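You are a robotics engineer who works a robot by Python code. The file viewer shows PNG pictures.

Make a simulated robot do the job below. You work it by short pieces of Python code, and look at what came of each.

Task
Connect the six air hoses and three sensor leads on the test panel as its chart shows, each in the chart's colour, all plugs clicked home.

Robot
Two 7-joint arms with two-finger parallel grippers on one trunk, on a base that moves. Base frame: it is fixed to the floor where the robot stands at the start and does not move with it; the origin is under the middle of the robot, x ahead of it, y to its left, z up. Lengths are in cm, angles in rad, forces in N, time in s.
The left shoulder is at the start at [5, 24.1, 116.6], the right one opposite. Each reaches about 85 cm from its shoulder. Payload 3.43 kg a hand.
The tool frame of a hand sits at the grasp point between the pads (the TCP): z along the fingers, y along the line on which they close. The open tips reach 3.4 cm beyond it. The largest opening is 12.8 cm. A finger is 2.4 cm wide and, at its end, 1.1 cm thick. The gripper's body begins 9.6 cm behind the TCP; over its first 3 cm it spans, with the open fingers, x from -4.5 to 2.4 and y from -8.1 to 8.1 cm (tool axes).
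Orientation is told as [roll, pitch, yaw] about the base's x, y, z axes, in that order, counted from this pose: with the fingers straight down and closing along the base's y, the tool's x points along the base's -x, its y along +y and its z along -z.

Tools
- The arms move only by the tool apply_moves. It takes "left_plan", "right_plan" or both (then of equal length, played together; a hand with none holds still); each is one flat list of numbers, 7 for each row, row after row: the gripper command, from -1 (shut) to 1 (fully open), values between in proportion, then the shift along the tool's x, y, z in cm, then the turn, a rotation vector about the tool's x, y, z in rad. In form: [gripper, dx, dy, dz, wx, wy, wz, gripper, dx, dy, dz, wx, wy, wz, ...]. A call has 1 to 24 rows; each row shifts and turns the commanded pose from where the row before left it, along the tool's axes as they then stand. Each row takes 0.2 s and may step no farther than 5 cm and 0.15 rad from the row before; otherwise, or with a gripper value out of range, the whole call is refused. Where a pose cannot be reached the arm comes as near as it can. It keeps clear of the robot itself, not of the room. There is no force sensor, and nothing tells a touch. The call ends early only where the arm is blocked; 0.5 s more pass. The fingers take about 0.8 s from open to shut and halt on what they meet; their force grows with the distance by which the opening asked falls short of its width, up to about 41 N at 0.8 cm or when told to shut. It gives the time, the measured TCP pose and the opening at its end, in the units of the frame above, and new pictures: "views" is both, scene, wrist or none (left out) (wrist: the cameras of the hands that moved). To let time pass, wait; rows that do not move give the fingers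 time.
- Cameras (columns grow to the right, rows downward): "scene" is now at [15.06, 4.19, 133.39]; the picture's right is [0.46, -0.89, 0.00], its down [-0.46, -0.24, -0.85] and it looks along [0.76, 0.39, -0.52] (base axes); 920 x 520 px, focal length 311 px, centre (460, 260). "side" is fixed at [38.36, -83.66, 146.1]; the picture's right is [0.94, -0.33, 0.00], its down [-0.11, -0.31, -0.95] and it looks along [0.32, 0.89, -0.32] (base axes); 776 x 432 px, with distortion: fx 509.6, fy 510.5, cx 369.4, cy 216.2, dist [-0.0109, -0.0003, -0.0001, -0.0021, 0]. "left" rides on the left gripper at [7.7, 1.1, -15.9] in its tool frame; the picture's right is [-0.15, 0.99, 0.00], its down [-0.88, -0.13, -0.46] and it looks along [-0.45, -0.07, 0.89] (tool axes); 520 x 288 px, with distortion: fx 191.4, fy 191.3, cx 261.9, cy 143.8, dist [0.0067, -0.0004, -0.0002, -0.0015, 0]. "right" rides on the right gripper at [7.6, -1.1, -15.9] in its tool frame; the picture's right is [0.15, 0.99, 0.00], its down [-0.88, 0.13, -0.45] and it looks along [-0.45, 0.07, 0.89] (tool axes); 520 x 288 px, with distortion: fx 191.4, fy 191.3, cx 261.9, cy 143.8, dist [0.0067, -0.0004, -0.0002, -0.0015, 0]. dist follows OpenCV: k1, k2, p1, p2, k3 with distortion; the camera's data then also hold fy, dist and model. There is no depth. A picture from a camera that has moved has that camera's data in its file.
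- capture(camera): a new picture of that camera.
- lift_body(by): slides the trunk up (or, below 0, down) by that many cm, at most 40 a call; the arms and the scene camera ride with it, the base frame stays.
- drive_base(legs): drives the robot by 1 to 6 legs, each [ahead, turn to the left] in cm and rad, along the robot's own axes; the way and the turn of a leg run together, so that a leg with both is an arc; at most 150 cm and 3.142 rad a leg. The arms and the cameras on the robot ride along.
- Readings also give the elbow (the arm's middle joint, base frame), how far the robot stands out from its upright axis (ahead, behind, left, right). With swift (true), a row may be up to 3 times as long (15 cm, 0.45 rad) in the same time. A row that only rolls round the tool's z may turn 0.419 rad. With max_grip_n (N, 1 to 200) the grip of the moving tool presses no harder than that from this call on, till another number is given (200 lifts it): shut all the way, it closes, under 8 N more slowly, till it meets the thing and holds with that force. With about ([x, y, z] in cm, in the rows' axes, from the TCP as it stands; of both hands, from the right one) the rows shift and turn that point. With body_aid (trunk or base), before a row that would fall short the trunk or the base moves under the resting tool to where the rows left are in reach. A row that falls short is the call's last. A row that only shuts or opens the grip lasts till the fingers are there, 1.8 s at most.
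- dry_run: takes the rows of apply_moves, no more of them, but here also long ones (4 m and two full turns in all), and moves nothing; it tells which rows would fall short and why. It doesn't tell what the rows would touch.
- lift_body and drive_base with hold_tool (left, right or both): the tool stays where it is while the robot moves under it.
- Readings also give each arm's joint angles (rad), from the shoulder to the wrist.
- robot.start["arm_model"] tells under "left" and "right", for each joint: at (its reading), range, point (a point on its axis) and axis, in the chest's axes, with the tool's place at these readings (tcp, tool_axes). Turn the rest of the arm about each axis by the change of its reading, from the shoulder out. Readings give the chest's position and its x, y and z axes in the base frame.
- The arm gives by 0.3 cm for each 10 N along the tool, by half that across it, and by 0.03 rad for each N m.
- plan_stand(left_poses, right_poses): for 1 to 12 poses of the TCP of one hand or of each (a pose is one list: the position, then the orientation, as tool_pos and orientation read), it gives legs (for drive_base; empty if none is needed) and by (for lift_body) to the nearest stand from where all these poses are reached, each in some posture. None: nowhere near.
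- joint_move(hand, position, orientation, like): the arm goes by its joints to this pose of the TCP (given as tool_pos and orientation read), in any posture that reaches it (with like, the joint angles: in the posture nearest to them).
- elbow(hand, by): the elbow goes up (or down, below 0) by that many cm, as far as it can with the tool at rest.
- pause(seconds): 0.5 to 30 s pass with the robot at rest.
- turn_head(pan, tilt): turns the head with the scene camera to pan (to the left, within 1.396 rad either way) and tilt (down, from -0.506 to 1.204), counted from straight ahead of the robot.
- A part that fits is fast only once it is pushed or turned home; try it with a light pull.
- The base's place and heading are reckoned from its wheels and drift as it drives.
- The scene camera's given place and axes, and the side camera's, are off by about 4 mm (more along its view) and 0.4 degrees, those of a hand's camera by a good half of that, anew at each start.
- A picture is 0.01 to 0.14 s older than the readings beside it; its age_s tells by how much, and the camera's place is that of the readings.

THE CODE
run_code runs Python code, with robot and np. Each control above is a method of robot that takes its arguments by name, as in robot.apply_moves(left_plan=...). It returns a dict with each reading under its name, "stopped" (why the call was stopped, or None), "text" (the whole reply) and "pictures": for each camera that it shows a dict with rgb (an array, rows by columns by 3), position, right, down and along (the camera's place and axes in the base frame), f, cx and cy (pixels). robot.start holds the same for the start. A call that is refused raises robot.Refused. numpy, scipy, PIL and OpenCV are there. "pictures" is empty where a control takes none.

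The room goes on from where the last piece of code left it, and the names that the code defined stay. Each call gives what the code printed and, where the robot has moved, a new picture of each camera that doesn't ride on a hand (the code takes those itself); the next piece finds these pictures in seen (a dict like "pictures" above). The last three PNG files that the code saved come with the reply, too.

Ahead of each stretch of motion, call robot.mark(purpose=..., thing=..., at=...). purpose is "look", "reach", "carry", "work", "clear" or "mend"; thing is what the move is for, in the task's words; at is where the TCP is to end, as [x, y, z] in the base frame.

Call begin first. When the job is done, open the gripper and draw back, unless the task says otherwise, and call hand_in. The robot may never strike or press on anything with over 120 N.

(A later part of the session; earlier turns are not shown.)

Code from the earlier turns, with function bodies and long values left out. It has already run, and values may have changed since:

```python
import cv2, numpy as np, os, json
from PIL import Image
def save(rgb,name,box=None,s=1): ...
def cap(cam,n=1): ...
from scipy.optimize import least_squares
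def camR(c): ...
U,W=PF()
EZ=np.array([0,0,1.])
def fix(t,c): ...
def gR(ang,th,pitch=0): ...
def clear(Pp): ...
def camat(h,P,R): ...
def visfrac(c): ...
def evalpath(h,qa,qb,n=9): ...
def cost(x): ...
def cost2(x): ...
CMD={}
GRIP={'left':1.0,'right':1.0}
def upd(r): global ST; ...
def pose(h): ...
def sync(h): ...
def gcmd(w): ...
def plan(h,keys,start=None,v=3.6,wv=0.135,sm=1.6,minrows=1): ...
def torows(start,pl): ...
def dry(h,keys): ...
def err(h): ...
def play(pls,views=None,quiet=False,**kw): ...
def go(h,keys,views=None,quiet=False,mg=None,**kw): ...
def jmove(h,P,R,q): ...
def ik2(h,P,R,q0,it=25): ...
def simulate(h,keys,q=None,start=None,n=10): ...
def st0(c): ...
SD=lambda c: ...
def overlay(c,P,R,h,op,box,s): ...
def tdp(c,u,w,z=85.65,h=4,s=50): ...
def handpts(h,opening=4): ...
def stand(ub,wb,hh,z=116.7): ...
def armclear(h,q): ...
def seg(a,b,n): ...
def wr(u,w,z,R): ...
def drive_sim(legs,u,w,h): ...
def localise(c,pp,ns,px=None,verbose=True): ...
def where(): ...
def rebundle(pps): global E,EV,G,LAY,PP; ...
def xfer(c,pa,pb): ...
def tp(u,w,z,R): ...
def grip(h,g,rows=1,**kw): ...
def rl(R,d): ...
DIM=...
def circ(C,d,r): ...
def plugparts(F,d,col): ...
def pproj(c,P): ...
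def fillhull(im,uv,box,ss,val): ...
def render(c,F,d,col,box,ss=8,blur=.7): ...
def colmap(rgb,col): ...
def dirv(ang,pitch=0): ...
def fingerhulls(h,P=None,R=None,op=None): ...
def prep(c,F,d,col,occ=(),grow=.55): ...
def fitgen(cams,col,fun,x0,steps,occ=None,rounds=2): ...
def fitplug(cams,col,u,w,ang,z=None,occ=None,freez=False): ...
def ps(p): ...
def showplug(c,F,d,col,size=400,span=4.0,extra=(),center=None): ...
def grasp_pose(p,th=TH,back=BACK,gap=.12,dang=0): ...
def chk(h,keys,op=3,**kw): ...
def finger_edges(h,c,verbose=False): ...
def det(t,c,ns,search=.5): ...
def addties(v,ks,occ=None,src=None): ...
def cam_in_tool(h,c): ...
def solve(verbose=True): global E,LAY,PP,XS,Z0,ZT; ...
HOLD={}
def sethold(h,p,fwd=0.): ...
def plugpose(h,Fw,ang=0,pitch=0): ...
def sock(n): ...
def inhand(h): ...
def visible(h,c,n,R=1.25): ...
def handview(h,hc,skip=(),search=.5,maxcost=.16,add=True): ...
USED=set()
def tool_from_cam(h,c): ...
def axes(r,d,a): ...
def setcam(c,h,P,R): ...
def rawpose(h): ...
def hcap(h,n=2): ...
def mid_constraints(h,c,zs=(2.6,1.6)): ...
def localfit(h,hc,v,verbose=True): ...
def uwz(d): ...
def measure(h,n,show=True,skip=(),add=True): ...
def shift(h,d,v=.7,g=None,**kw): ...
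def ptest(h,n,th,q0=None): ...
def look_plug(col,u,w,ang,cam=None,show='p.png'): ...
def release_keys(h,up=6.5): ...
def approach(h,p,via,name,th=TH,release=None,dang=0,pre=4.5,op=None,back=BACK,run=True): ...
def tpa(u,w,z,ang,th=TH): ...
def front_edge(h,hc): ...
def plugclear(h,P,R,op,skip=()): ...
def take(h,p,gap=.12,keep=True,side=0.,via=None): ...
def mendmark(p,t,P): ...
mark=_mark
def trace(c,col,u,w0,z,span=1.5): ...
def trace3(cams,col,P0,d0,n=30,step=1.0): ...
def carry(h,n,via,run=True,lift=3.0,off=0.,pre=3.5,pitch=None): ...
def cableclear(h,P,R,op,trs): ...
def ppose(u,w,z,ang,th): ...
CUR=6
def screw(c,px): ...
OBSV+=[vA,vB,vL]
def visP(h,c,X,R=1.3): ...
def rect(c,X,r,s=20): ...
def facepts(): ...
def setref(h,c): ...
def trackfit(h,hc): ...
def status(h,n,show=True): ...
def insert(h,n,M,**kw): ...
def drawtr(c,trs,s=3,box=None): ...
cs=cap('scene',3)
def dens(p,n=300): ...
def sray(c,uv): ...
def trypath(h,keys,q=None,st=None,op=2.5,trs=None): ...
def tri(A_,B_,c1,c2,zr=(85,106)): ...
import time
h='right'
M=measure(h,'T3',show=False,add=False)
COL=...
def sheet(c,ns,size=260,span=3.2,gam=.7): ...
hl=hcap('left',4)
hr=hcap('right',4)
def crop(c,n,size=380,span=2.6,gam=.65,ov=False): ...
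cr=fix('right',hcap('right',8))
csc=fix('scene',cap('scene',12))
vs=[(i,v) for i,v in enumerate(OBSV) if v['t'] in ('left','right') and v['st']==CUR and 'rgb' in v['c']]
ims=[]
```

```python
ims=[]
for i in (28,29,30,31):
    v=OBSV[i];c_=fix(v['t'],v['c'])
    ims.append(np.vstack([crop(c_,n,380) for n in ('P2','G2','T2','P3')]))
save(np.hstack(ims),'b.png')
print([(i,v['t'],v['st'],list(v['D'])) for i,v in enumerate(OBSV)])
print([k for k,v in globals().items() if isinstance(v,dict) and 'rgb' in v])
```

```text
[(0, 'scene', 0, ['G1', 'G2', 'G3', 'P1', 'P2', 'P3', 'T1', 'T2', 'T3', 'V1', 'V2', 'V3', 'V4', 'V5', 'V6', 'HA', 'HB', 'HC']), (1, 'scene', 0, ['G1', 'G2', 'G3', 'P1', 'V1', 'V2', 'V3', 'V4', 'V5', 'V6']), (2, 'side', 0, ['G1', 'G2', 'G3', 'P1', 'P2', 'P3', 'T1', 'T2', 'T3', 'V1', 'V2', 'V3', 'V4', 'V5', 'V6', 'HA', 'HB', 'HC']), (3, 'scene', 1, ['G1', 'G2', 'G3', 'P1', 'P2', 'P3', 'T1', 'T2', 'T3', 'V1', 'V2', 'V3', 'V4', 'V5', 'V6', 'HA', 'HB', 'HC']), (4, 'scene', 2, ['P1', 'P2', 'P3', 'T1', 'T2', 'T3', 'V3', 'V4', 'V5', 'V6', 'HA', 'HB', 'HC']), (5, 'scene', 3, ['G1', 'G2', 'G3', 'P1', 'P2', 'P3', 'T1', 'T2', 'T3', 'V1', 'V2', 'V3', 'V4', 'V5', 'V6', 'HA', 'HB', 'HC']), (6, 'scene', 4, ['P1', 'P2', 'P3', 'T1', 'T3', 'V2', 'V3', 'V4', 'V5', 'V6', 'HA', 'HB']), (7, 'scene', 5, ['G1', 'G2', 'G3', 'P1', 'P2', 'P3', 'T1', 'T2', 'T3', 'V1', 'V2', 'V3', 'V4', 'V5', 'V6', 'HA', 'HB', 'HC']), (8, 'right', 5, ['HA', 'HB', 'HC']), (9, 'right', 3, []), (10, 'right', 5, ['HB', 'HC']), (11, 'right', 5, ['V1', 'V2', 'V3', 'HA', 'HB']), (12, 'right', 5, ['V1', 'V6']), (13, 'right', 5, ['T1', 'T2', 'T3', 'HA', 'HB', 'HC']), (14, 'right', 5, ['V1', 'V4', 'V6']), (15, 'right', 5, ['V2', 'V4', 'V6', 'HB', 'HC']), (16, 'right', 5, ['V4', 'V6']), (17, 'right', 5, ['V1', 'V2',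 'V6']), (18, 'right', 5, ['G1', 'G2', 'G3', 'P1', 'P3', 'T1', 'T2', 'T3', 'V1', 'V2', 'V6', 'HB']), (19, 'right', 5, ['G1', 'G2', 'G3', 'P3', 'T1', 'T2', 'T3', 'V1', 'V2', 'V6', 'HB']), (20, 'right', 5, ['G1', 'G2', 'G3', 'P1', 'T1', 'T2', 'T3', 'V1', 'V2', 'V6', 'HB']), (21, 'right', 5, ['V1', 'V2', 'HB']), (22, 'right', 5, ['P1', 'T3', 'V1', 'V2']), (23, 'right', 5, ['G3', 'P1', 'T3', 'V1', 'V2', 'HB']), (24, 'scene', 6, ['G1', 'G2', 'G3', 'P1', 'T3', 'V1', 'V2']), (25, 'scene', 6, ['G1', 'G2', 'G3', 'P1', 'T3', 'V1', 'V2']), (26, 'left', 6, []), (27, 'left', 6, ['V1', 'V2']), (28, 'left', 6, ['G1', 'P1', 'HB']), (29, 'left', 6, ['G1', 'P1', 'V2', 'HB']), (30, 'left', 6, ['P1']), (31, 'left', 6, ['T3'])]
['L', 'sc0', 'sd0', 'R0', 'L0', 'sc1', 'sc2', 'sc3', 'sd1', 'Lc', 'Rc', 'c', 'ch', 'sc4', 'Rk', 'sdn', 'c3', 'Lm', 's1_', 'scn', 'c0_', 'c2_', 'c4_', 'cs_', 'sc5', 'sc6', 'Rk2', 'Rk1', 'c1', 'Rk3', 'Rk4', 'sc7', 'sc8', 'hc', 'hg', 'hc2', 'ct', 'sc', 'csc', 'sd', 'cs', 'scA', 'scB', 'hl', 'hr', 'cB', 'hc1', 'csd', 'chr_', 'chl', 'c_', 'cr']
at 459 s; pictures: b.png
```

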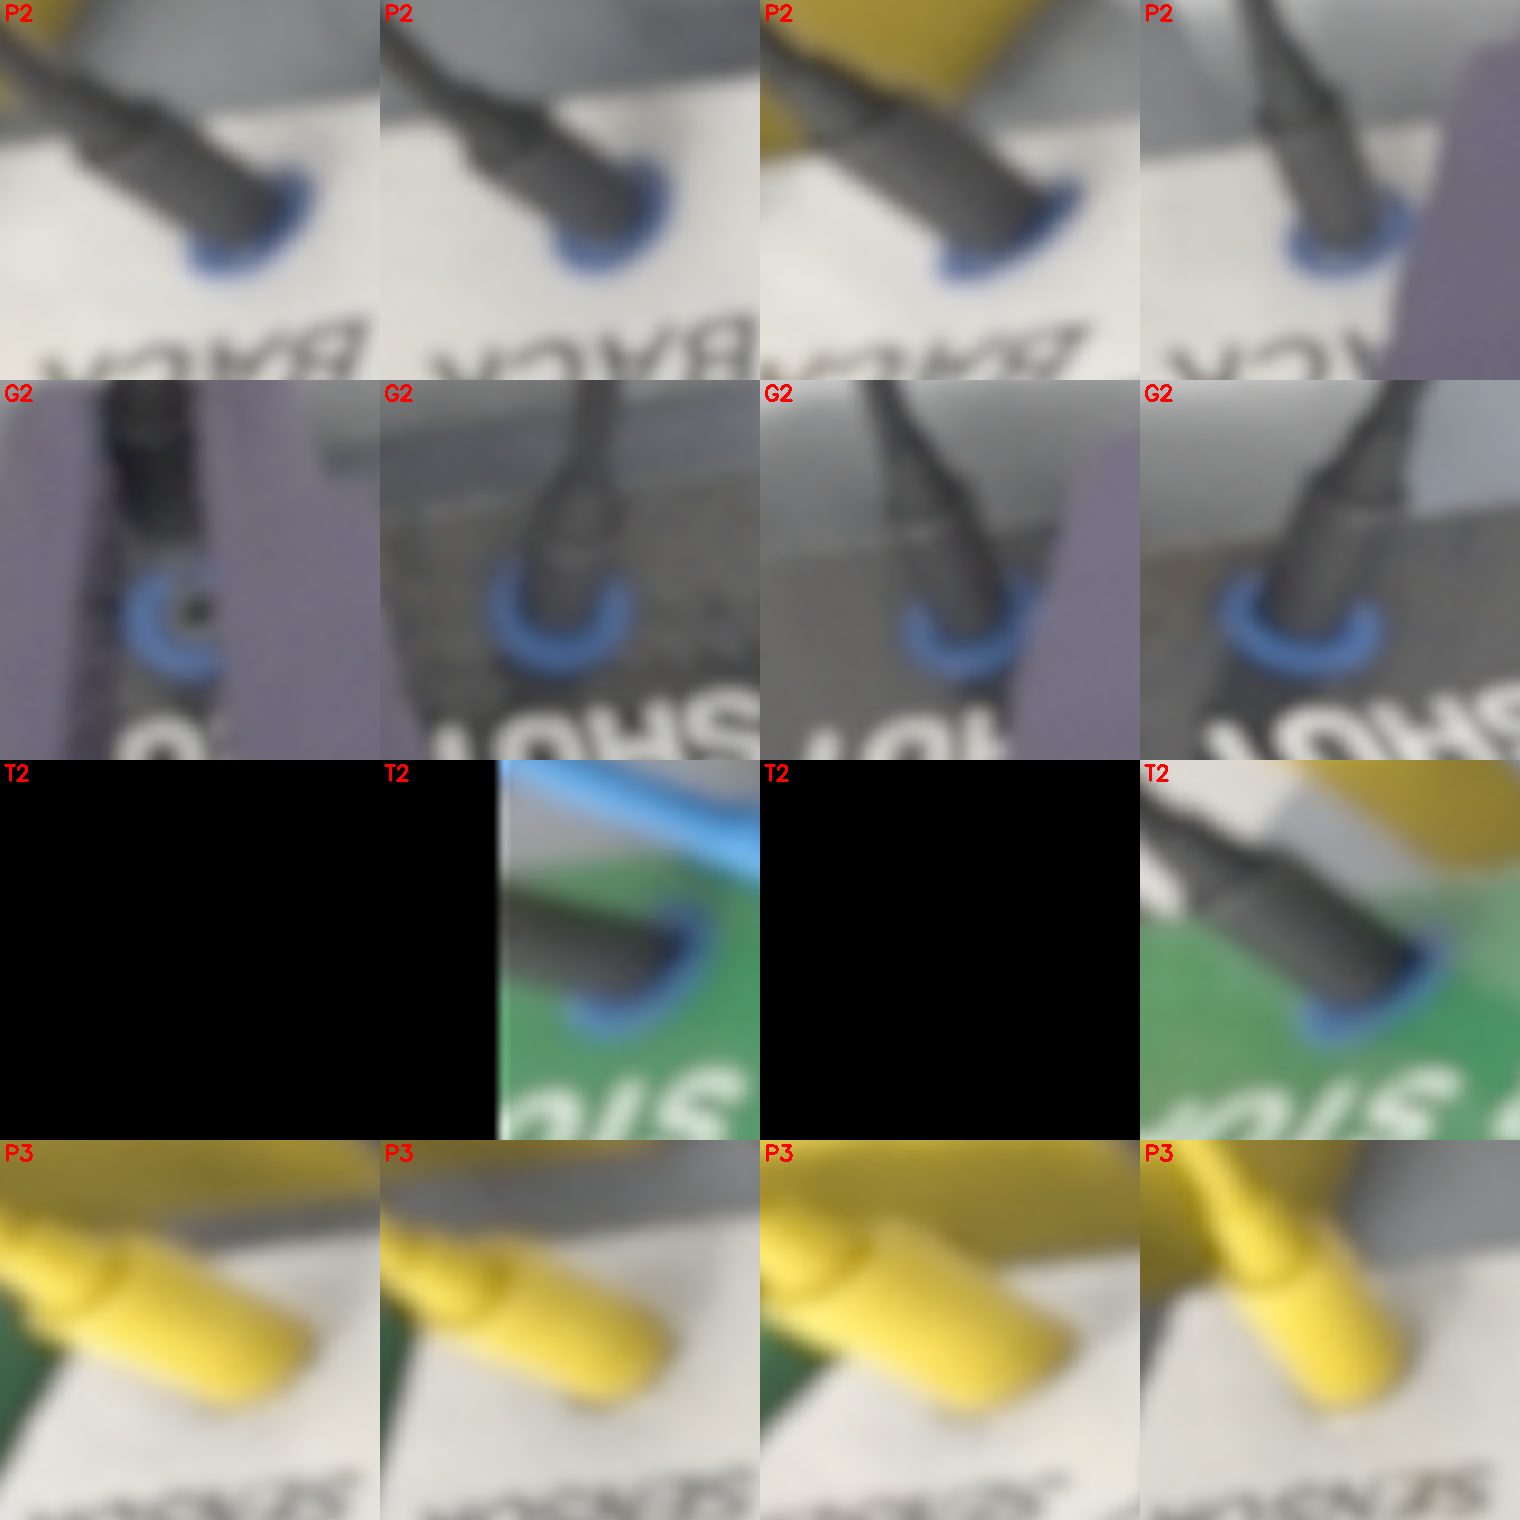

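```python
ims=[crop(fix('scene',c_),'P2',300) for c_ in (OBSV[24]['c'],OBSV[25]['c'],cs)]+[crop(csc,'P2',300)]
ims2=[crop(fix('scene',c_),'V5',300) for c_ in (OBSV[24]['c'],OBSV[25]['c'],cs)]+[crop(csc,'V5',300)]
save(np.vstack([np.hstack(ims),np.hstack(ims2)]),'a.png')
from scipy.ndimage import gaussian_filter
def depthfit(c,n,blur=.7,S=10):
    "axial gap between plug face and ring from the picture round the ring; linear colours for face, ring and plug"
    c=dict(c);c['_R']=camR(c);uv=pproj(c,sock(n)[None])[0];r=DIM[COL[n]]['r'];sc_=c['f']/((sock(n)-c['position'])@c['along']);hw=int(1.25*sc_)+2
    x0,y0=int(uv[0])-hw,int(uv[1])-hw;N=2*hw+1;img=c['rgb'][y0:y0+N,x0:x0+N].astype(float).reshape(-1,3)
    def poly(P,dx,dy):
        m=np.zeros((N*S,N*S),np.uint8);p=((pproj(c,P)+[dx,dy]-[x0,y0])*S-.5)*16;cv2.fillConvexPoly(m,cv2.convexHull(p.round().astype(np.int32)),255,cv2.LINE_AA,4);return m/255.
    def res(p,ret=False):
        dx,dy,g,b=p;ring=poly(circ(sock(n),U,.95),dx,dy)*(1-poly(circ(sock(n),U,.6),dx,dy));pl=poly(np.vstack([circ(sock(n)-U*g,U,r),circ(sock(n)-U*(g+2.4),U,r)]),dx,dy)
        L=[pl,ring*(1-pl),(1-ring)*(1-pl)];A=np.stack([gaussian_filter(x,abs(b)*S).reshape(N,S,N,S).mean((1,3)).ravel() for x in L],1)
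        co=np.linalg.lstsq(A,img,rcond=None)[0];return (A@co-img).ravel()
    o=least_squares(res,[0,0,.03,blur],diff_step=None,x_scale=[1,1,.2,.5],jac=lambda p:np.stack([(res(p+e)-res(p-e))/(2*e.sum()) for e in np.diag([.1,.1,.03,.05])],1),loss='soft_l1',f_scale=6)
    return o.x.round(2),round(float(np.abs(o.fun).mean()),1)
for n in ('P2','T2','G2','V1','V4','V5','P1','V6','V2'): print(n,'scene',depthfit(csc,n,.4))
for nm,c_,ns in [('right now',cr,('P2','T2','V5','V6')),('28',fix('left',OBSV[28]['c']),('P2',)),('29',fix('left',OBSV[29]['c']),('P2','G2','V5','V4')),('30',fix('left',OBSV[30]['c']),('P2','V1','V4')),('31',fix('left',OBSV[31]['c']),('P2','G2','T2','V1','V4'))]:
    for n in ns: print(nm,n,depthfit(c_,n))
```

```text
P2 scene (array([-0.29,  0.52,  0.08,  0.37]), 9.0)
T2 scene (array([-0.73,  0.16,  0.02,  0.96]), 8.4)
G2 scene (array([-0.08,  0.1 ,  0.02,  0.62]), 8.2)
V1 scene (array([-0.01,  0.5 ,  0.  ,  0.5 ]), 15.4)
V4 scene (array([-0.17,  0.76,  0.  ,  0.76]), 25.6)
V5 scene (array([-0.29,  0.47, -0.03,  0.26]), 22.2)
P1 scene (array([-0.3 ,  0.4 , -0.02,  0.38]), 11.8)
V6 scene (array([-0.26,  0.45, -0.01,  0.46]), 15.5)
V2 scene (array([-0.29,  0.36,  0.01,  0.42]), 16.7)
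right now P2 (array([-0.44, -0.88, -0.01,  1.68]), 19.7)
right now T2 (array([0.42, 0.46, 0.07, 1.38]), 8.4)
right now V5 (array([-0.28,  0.22, -0.04,  0.86]), 18.5)
right now V6 (array([-0.19,  0.17,  0.  ,  0.95]), 22.2)
28 P2 (array([ 0.86, -0.9 , -0.02,  1.35]), 8.7)
29 P2 (array([-0.1 , -1.29, -0.01,  1.65]), 8.0)
29 G2 (array([-0.5 ,  0.1 ,  0.  ,  1.18]), 5.6)
29 V5 (array([-0.04, -0.62, -0.07,  1.21]), 7.5)
29 V4 (array([-0.38, -0.67, -0.07,  1.4 ]), 12.8)
30 P2 (array([ 0.48, -1.24, -0.03,  1.47]), 12.0)
30 V1 (array([ 0.92,  3.67, -0.2 ,  3.79]), 13.6)
30 V4 (array([ 0.44, -0.35, -0.1 ,  1.3 ]), 15.2)
31 P2 (array([ 0.49, -1.29,  0.02,  0.87]), 25.4)
31 G2 (array([-0.84, -0.36,  0.02,  1.02]), 12.2)
31 T2 (array([-0.67, -1.48,  0.01,  1.32]), 13.2)
31 V1 (array([-0.97, -0.05, -0.02,  1.05]), 13.6)
31 V4 (array([-0.55, -0.57, -0.06,  1.02]), 17.2)
at 459 s; pictures: a.png
```

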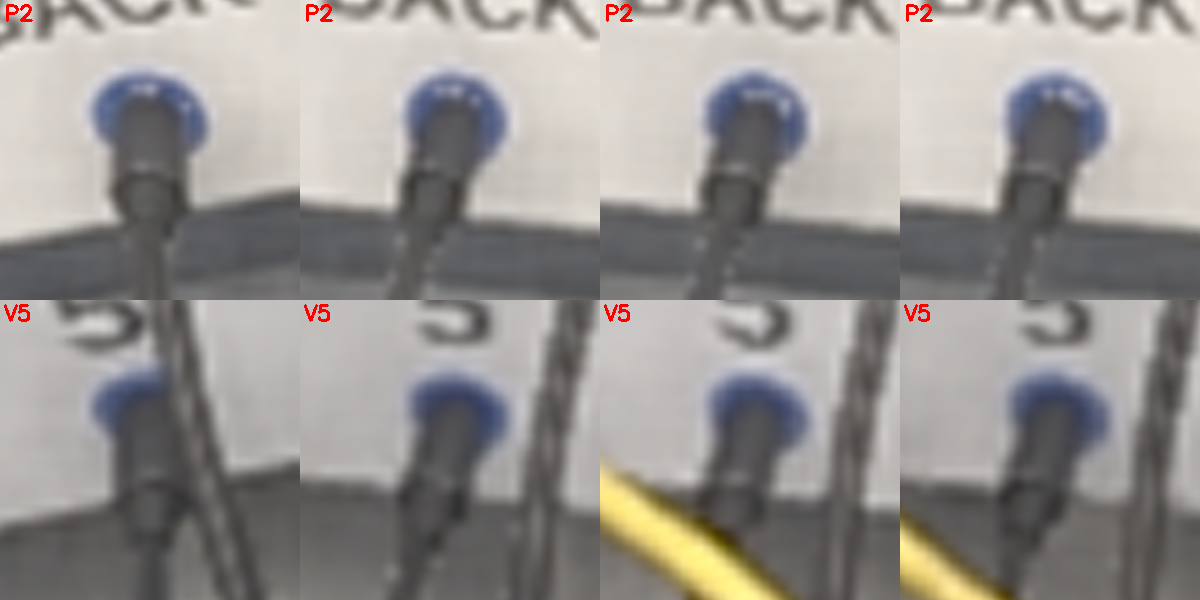

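```python
def strip(c,n,s=60):
    "picture resampled on the plug's camera-facing surface: columns along the axis (u -4..1), rows round it"
    c=dict(c);c['_R']=camR(c);v=c['position']-sock(n);v-=U*(v@U);v/=np.linalg.norm(v);t=np.cross(U,v);r=DIM[COL[n]]['r']
    us=np.arange(-4,1,1/s);ys=np.arange(-1.1,1.1,1/s);Y,UU=np.meshgrid(ys,us,indexing='ij');Hh=np.sqrt(np.maximum(r*r-Y**2,0))
    X=sock(n)+UU[...,None]*U+Y[...,None]*t+Hh[...,None]*v;uv=pproj(c,X.reshape(-1,3)).reshape(*Y.shape,2).astype(np.float32)-.5
    im=cv2.remap(c['rgb'],uv[...,0],uv[...,1],cv2.INTER_CUBIC).astype(float)
    m=np.percentile(im.max(2)[:,int(.8*s):int(3.6*s)][int(.8*s):int(1.4*s)],90);im=np.clip(im*200/m,0,255).astype(np.uint8)
    for u in (-2.4,0):
        x=int((u+4)*s);im[:14,x]=(255,0,0);im[-14:,x]=(255,0,0)
    cv2.putText(im,n,(3,16),0,.55,(255,0,0),2);return im
csd=fix('side',cap('side',12));c31=fix('left',OBSV[31]['c']);c29=fix('left',OBSV[29]['c'])
ns=['G1','G2','G3','P1','P2','P3','T1','T2'];ns2=['V1','V2','V3','V4','V5','V6','HA','HB','HC']
save(np.hstack([np.vstack([strip(c_,n) for n in ns]) for c_ in (csc,cr,c31,c29)]),'a.png')
save(np.hstack([np.vstack([strip(c_,n) for n in ns2]) for c_ in (csc,cr,c31,csd)]),'b.png')
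```

```text
code209:7: RuntimeWarning: invalid value encountered in divide
  m=np.percentile(im.max(2)[:,int(.8*s):int(3.6*s)][int(.8*s):int(1.4*s)],90);im=np.clip(im*200/m,0,255).astype(np.uint8)
code209:7: RuntimeWarning: invalid value encountered in cast
  m=np.percentile(im.max(2)[:,int(.8*s):int(3.6*s)][int(.8*s):int(1.4*s)],90);im=np.clip(im*200/m,0,255).astype(np.uint8)
at 459 s; pictures: a.png, b.png
```

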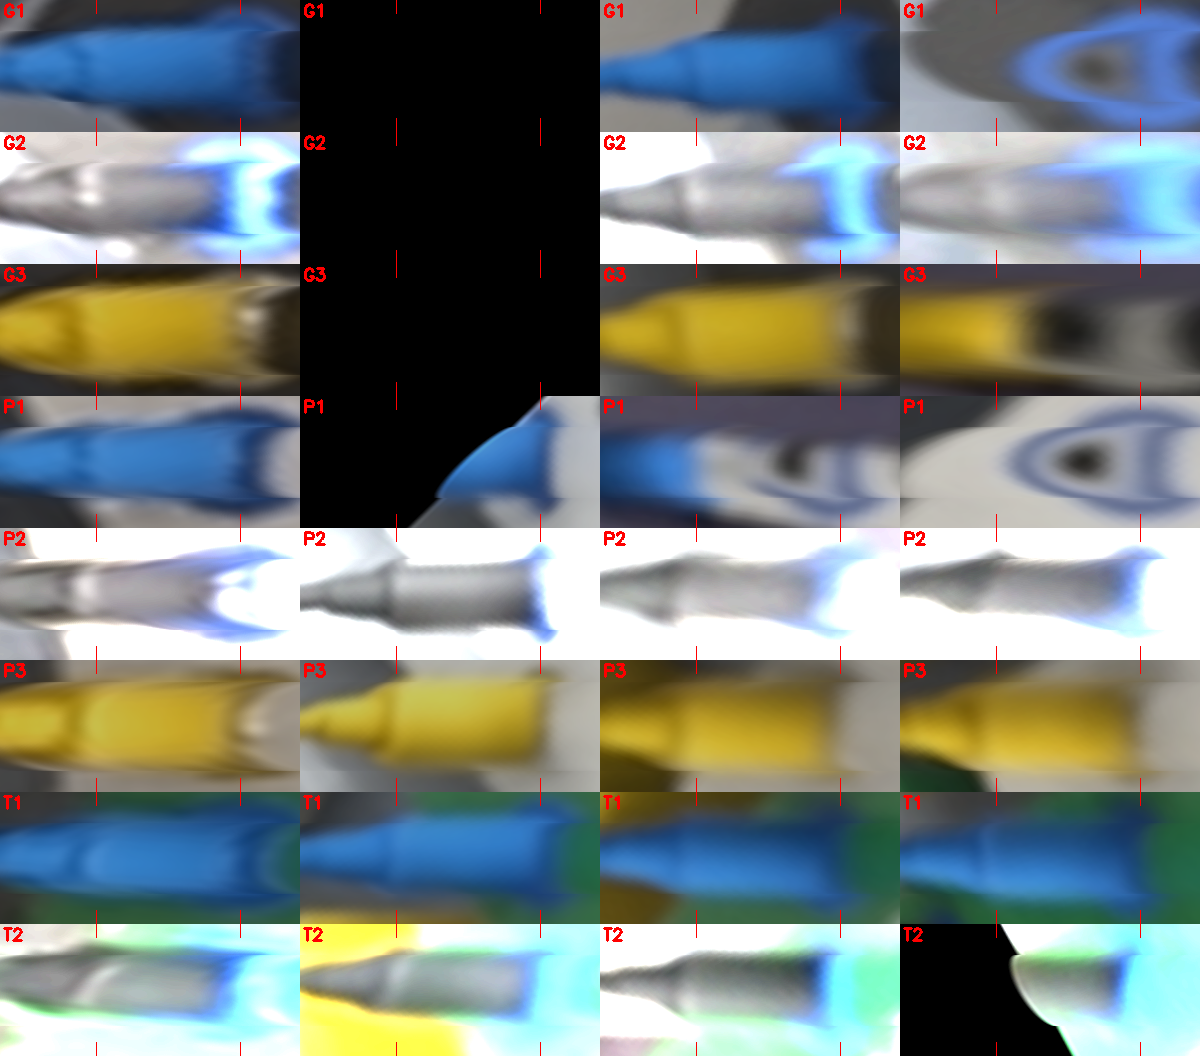

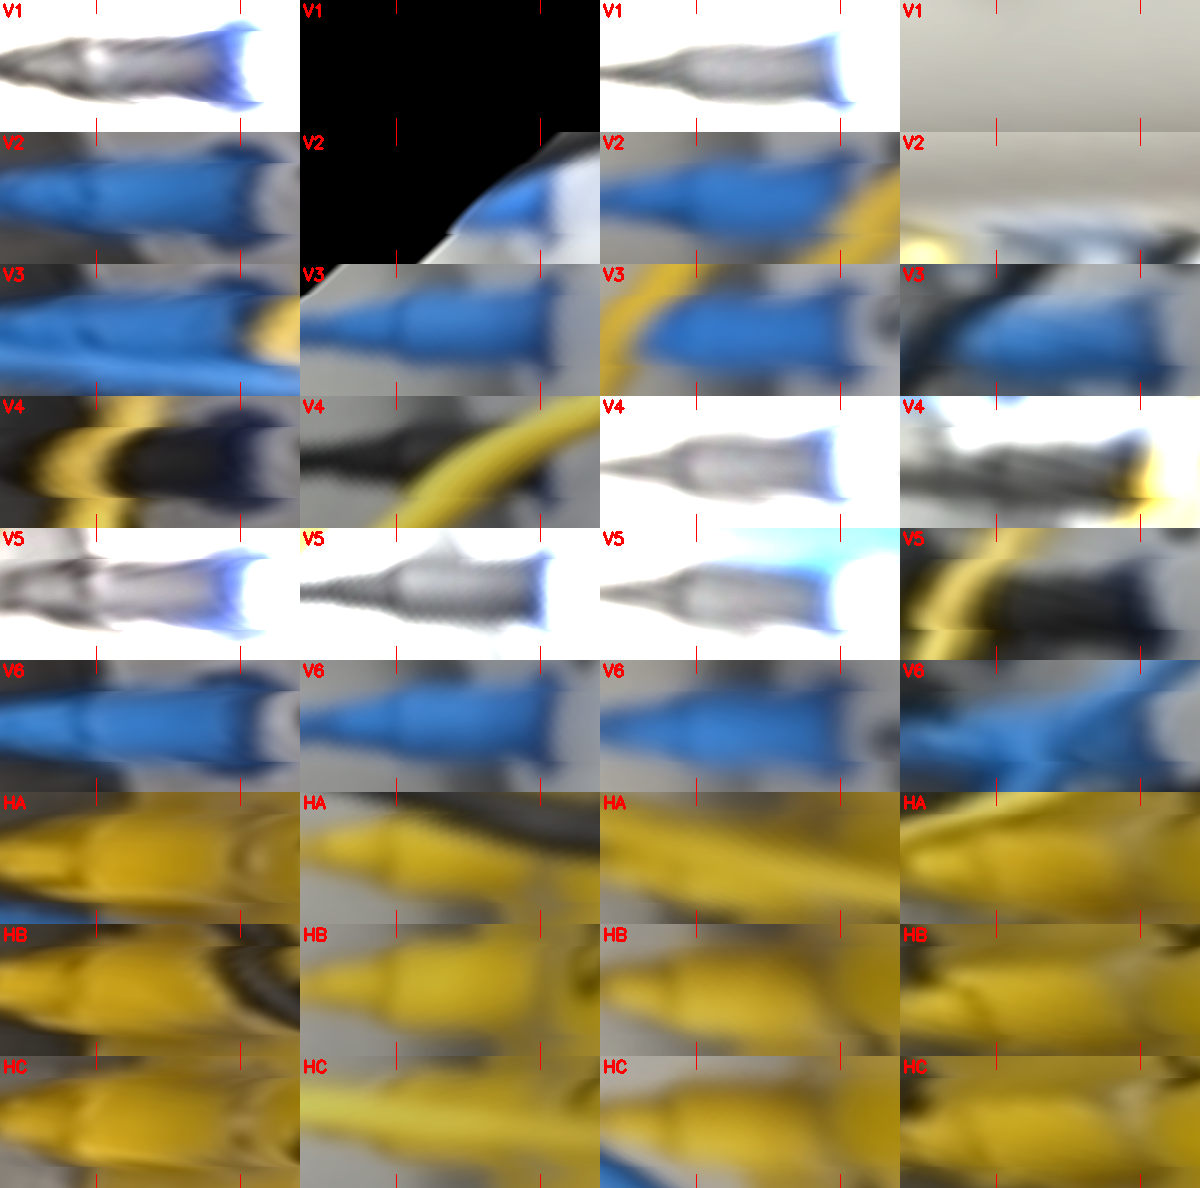

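```python
h='right';g=gcmd(2.8)
Hp=dict(F=np.array([-1.5,0,3.72]),d=np.array([-np.cos(np.radians(20)),0,np.sin(np.radians(20))]),col='k',th=20.,name='black air hose')
Rg=gR(0,20);Pg=sock('P2')-U*.05-Rg@Hp['F']
keys=release_keys(h,5)+[(*tpa(82,-8,110,0,20),g),(*tpa(82.7,3,109.5,0,20),g),(Pg-3.6*Rg[:,2],Rg,g,2.5)]
trypath(h,keys+[(Pg,Rg)],op=2.8);print([plugclear(h,p,R,2.8) for p,R,_ in plan(h,keys)][3:],plugclear(h,Pg,Rg,2.8,skip=('P2',)))
if chk(h,keys,2.8):
    mark('clear','yellow sensor lead',keys[1][0]);grip(h,gcmd(3.0),quiet=True)
    mark('mend','black air hose',Pg);go(h,keys)
    hc=hcap(h,4);c=fix(h,hc);print([(n,depthfit(c,n,1.1)) for n in ('P2','P1','T1')])
    big=np.array(Image.fromarray(hc['rgb']).resize((1520,842),Image.BICUBIC))
    save(np.vstack([big,np.hstack([crop(c,'P2',380,3,ov=True),crop(c,'P2',380,3),crop(c,'P1',380,3,ov=True),crop(c,'T2',380,3)])]),'p.png')
```

```text
[ 84.3 -20.1 105.7] [ 1.97  0.51 -1.71  1.41  1.65 -1.44  0.82] margin 0.57 0.0 elbow [ 53. -41. 127.] arm 11.4 cable None
[ 83.  -20.1 108.5] [ 2.02  0.52 -1.69  1.43  1.68 -1.49  0.83] margin 0.51 0.0 elbow [ 53. -41. 128.] arm 12.8 cable None
[ 82.  -8. 110.] [ 2.04  0.22 -1.66  1.29  1.72 -1.52  1.  ] margin 0.49 0.0 elbow [ 56. -32. 130.] arm 13.7 cable None
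[ 82.7   3.  109.5] [ 2.01 -0.14 -1.64  0.94  1.71 -1.54  1.  ] margin 0.26 0.0 elbow [ 56. -21. 129.] arm 13.0 cable None
[ 83.7   5.5 107.1] [ 1.94 -0.24 -1.62  0.82  1.64 -1.53  0.98] margin 0.17 0.0 elbow [ 57. -18. 127.] arm 12.0 cable None
[ 84.9   5.5 103.7] [ 1.86 -0.24 -1.61  0.8   1.56 -1.49  0.97] margin 0.16 0.0 elbow [ 58. -18. 125.] arm 10.8 cable None
[(4.0, 'T2'), (4.5, 'T2'), (5.0, 'T1'), (5.1, 'T1'), (4.9, 'P3'), (4.7, 'P3'), (4.0, 'P2'), (2.7, 'P2'), (2.4, 'P2')] (2.5, 'P1')
rows 12 clear 0.8 q [ 1.95 -0.24 -1.62  0.82  1.65 -1.52  0.98] margin 0.17 err 0.00
right t=462.2 tcp [ 82.48   5.42 110.34] err [-0.05 -0.08  0.02] [ 2.  6. -1.] w 2.85 q [ 1.96 -0.24 -1.66  0.8   1.69 -1.51  0.97] chest z 116.75
[('P2', (array([ 0.02,  0.43, -0.  ,  0.79]), 18.3)), ('P1', (array([-0.13,  0.13, -0.01,  0.57]), 30.0)), ('T1', (array([-0.4 ,  0.66,  0.02,  1.55]), 15.3))]
at 462 s; pictures: scene, side, p.png
```

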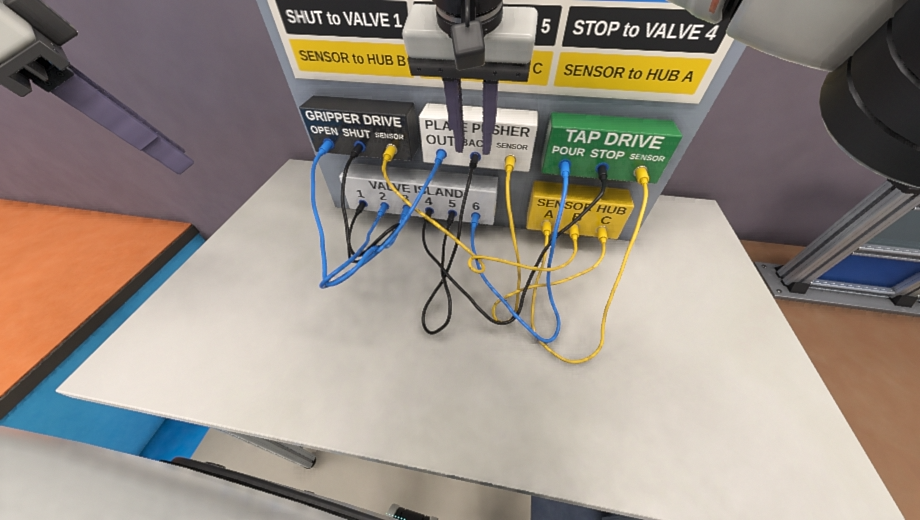

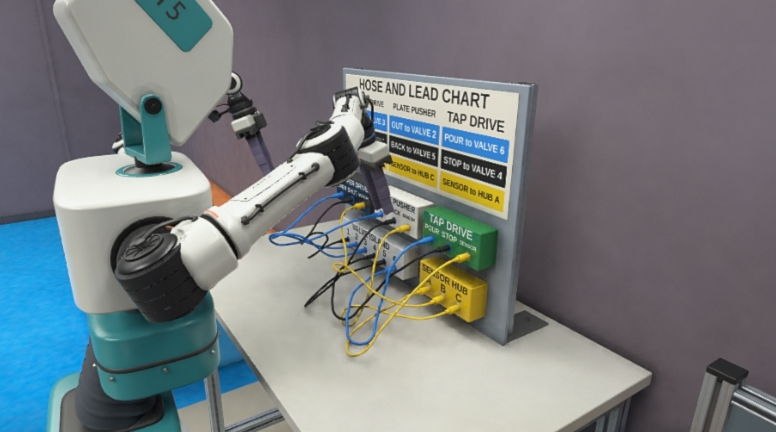

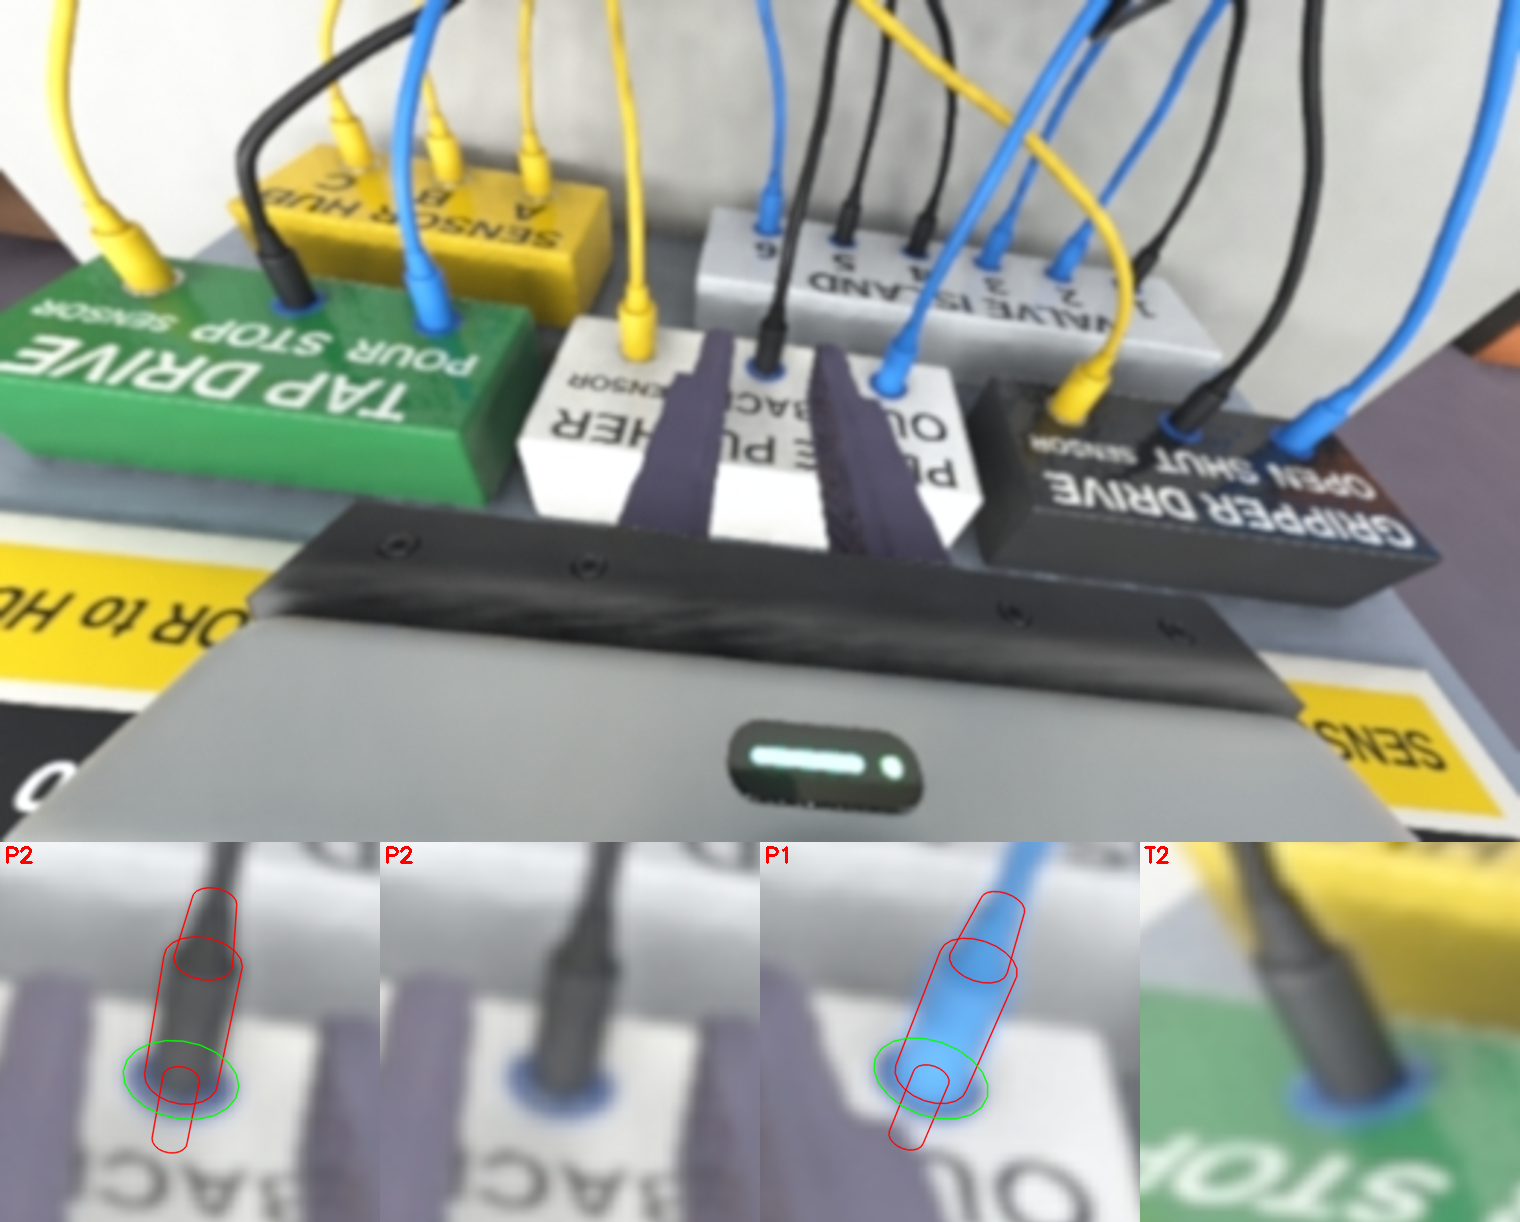

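```python
go(h,[(Pg,Rg,None,1.7)],quiet=True);grip(h,-1);HOLD[h]=Hp
hc=hcap(h);setref(h,fix(h,hc));s0=status(h,'P2')
mark('work','black air hose',Pg);shift(h,U*.9,.55,quiet=True);s1=status(h,'P2')
cu=uwz(CMD[h][0]+CMD[h][1]@Hp['F']-sock('P2'))[0];shift(h,-U*(cu-s1['e'][0]+.22),.8,quiet=True);s2=status(h,'P2')
save(np.vstack([s_['im'][100:500] for s_ in (s0,s1,s2)]),'i.png')
```

```text
right t=464.3 tcp [ 83.63   5.48 107.06] err [-0.14 -0.02  0.12] [-1.  3. -1.] w 1.17 q [ 1.9  -0.25 -1.69  0.79  1.65 -1.46  0.96] chest z 116.75

tracked 45 median px 0.00 F-socket seen [-0.19 -0.08  0.15] read [-0.19 -0.08  0.15] cmd [-0.05 -0.    0.  ] rot err [-1.  3. -1.]

tracked 45 median px 0.05 F-socket seen [-0.15 -0.03  0.17] read [-0.08  0.09  0.13] cmd [ 0.85 -0.    0.  ] rot err [ 2. 24. -2.]

tracked 45 median px 0.04 F-socket seen [-0.16 -0.03  0.15] read [-0.08 -0.03  0.07] cmd [-0.37  0.    0.  ] rot err [-2. -5.  0.]
at 466 s; pictures: scene, side, i.png
```

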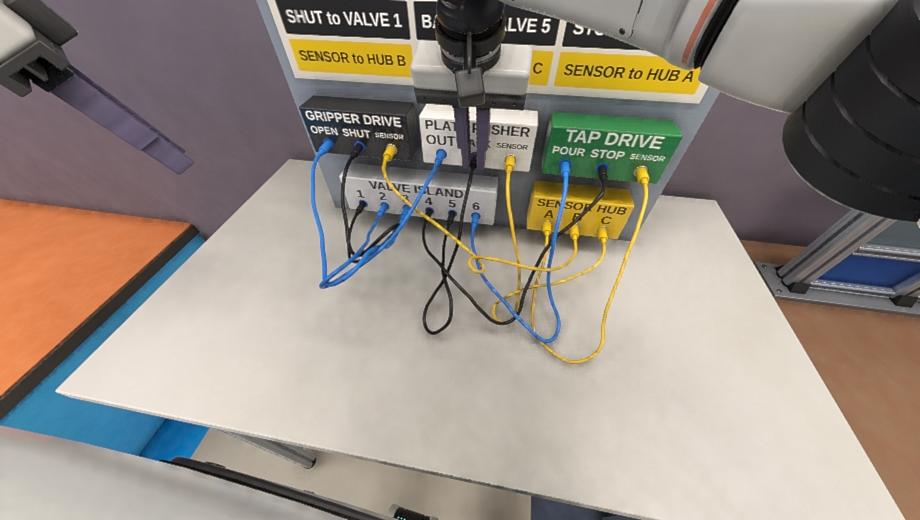

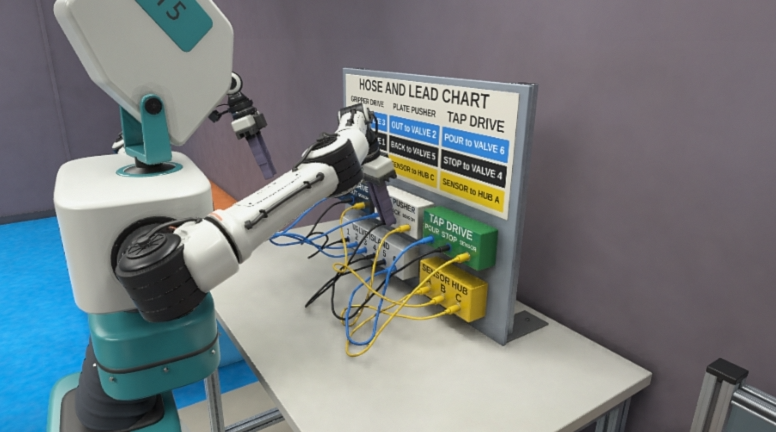

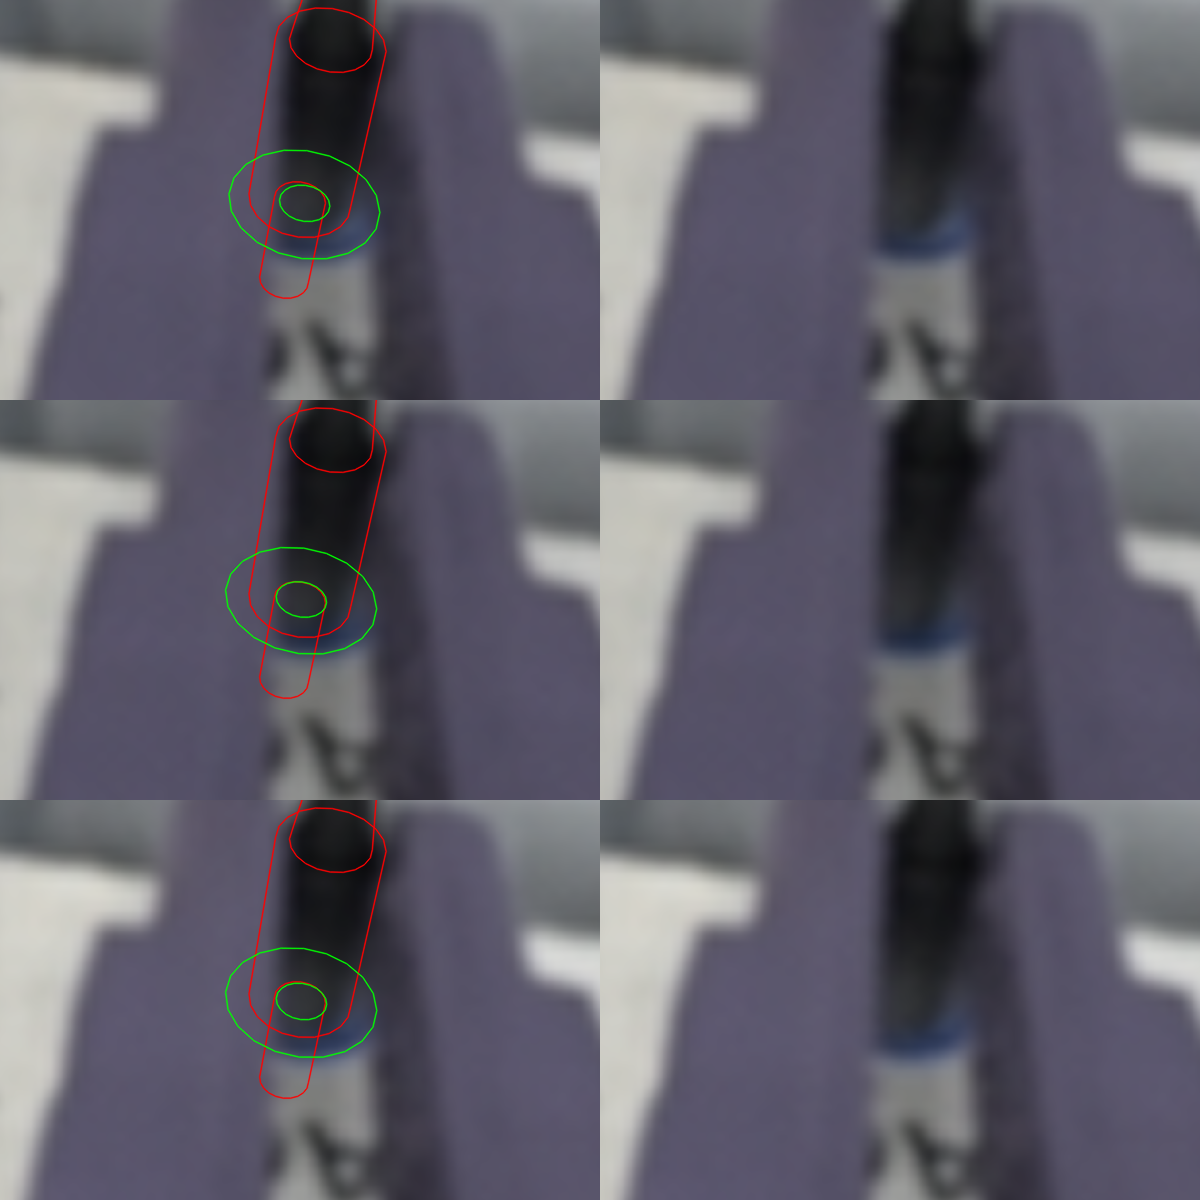

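```python
h='right'
keys=release_keys(h,5)+[(*tpa(76,-6,113,0,20),gcmd(5)),(*tpa(66,-36,108,-25,18),1.)]
trypath(h,keys,op=8)
if chk(h,keys,6):
    mark('clear','black air hose',keys[-1][0]);grip(h,gcmd(2.8),quiet=True)
    pr=plan(h,keys);n_=len(pr);gl=GRIP['left']
    pl_=[(CMD['left'][0],CMD['left'][1],gl+(1-gl)*min(1,(i+1)/(n_*.7))) for i in range(n_)]
    play({'right':pr,'left':pl_},None,False)
time.sleep(1)
csc=fix('scene',cap('scene',10));save(csc['rgb'],'s.png',(260,0,760,400),3)
save(sheet(csc,list(COL)),'a.png');csd=cap('side',6);save(csd['rgb'],'b.png',s=2)
```

```text
[ 84.2   5.5 105.6] [ 1.9  -0.23 -1.6   0.81  1.59 -1.52  0.98] margin 0.17 0.0 elbow [ 57. -18. 126.] arm 11.5 cable None
[ 82.9   5.5 108.4] [ 1.95 -0.22 -1.57  0.84  1.61 -1.56  0.99] margin 0.17 0.0 elbow [ 57. -19. 128.] arm 12.8 cable None
[ 76.  -6. 113.] [ 2.13  0.24 -1.61  1.46  1.78 -1.58  1.15] margin 0.24 0.0 elbow [ 54. -33. 133.] arm 19.7 cable None
[ 66. -36. 108.] [ 2.4   1.11 -1.95  2.04  1.75 -1.64  1.22] margin 0.36 0.0 elbow [ 37. -53. 128.] arm 28.5 cable None
rows 17 clear 0.9 q [ 2.38  1.12 -1.93  2.04  1.75 -1.65  1.23] margin 0.17 err 0.00
right t=470.7 tcp [ 64.92 -35.51 111.07] err [-0.13  0.04 -0.16] [-1. -2. -4.] w 12.55 q [ 2.17  1.14 -1.69  2.05  1.69 -1.74  1.24] chest z 116.81
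left t=470.7 tcp [ 69.28  42.72 112.29] err [0.24 0.05 0.1 ] [ 2.  0. -2.] w 12.82 q [ 1.96  1.51 -1.4   1.71  1.79 -1.79 -0.26] chest z 116.81
at 471 s; pictures: scene, side, s.png, a.png, b.png
```

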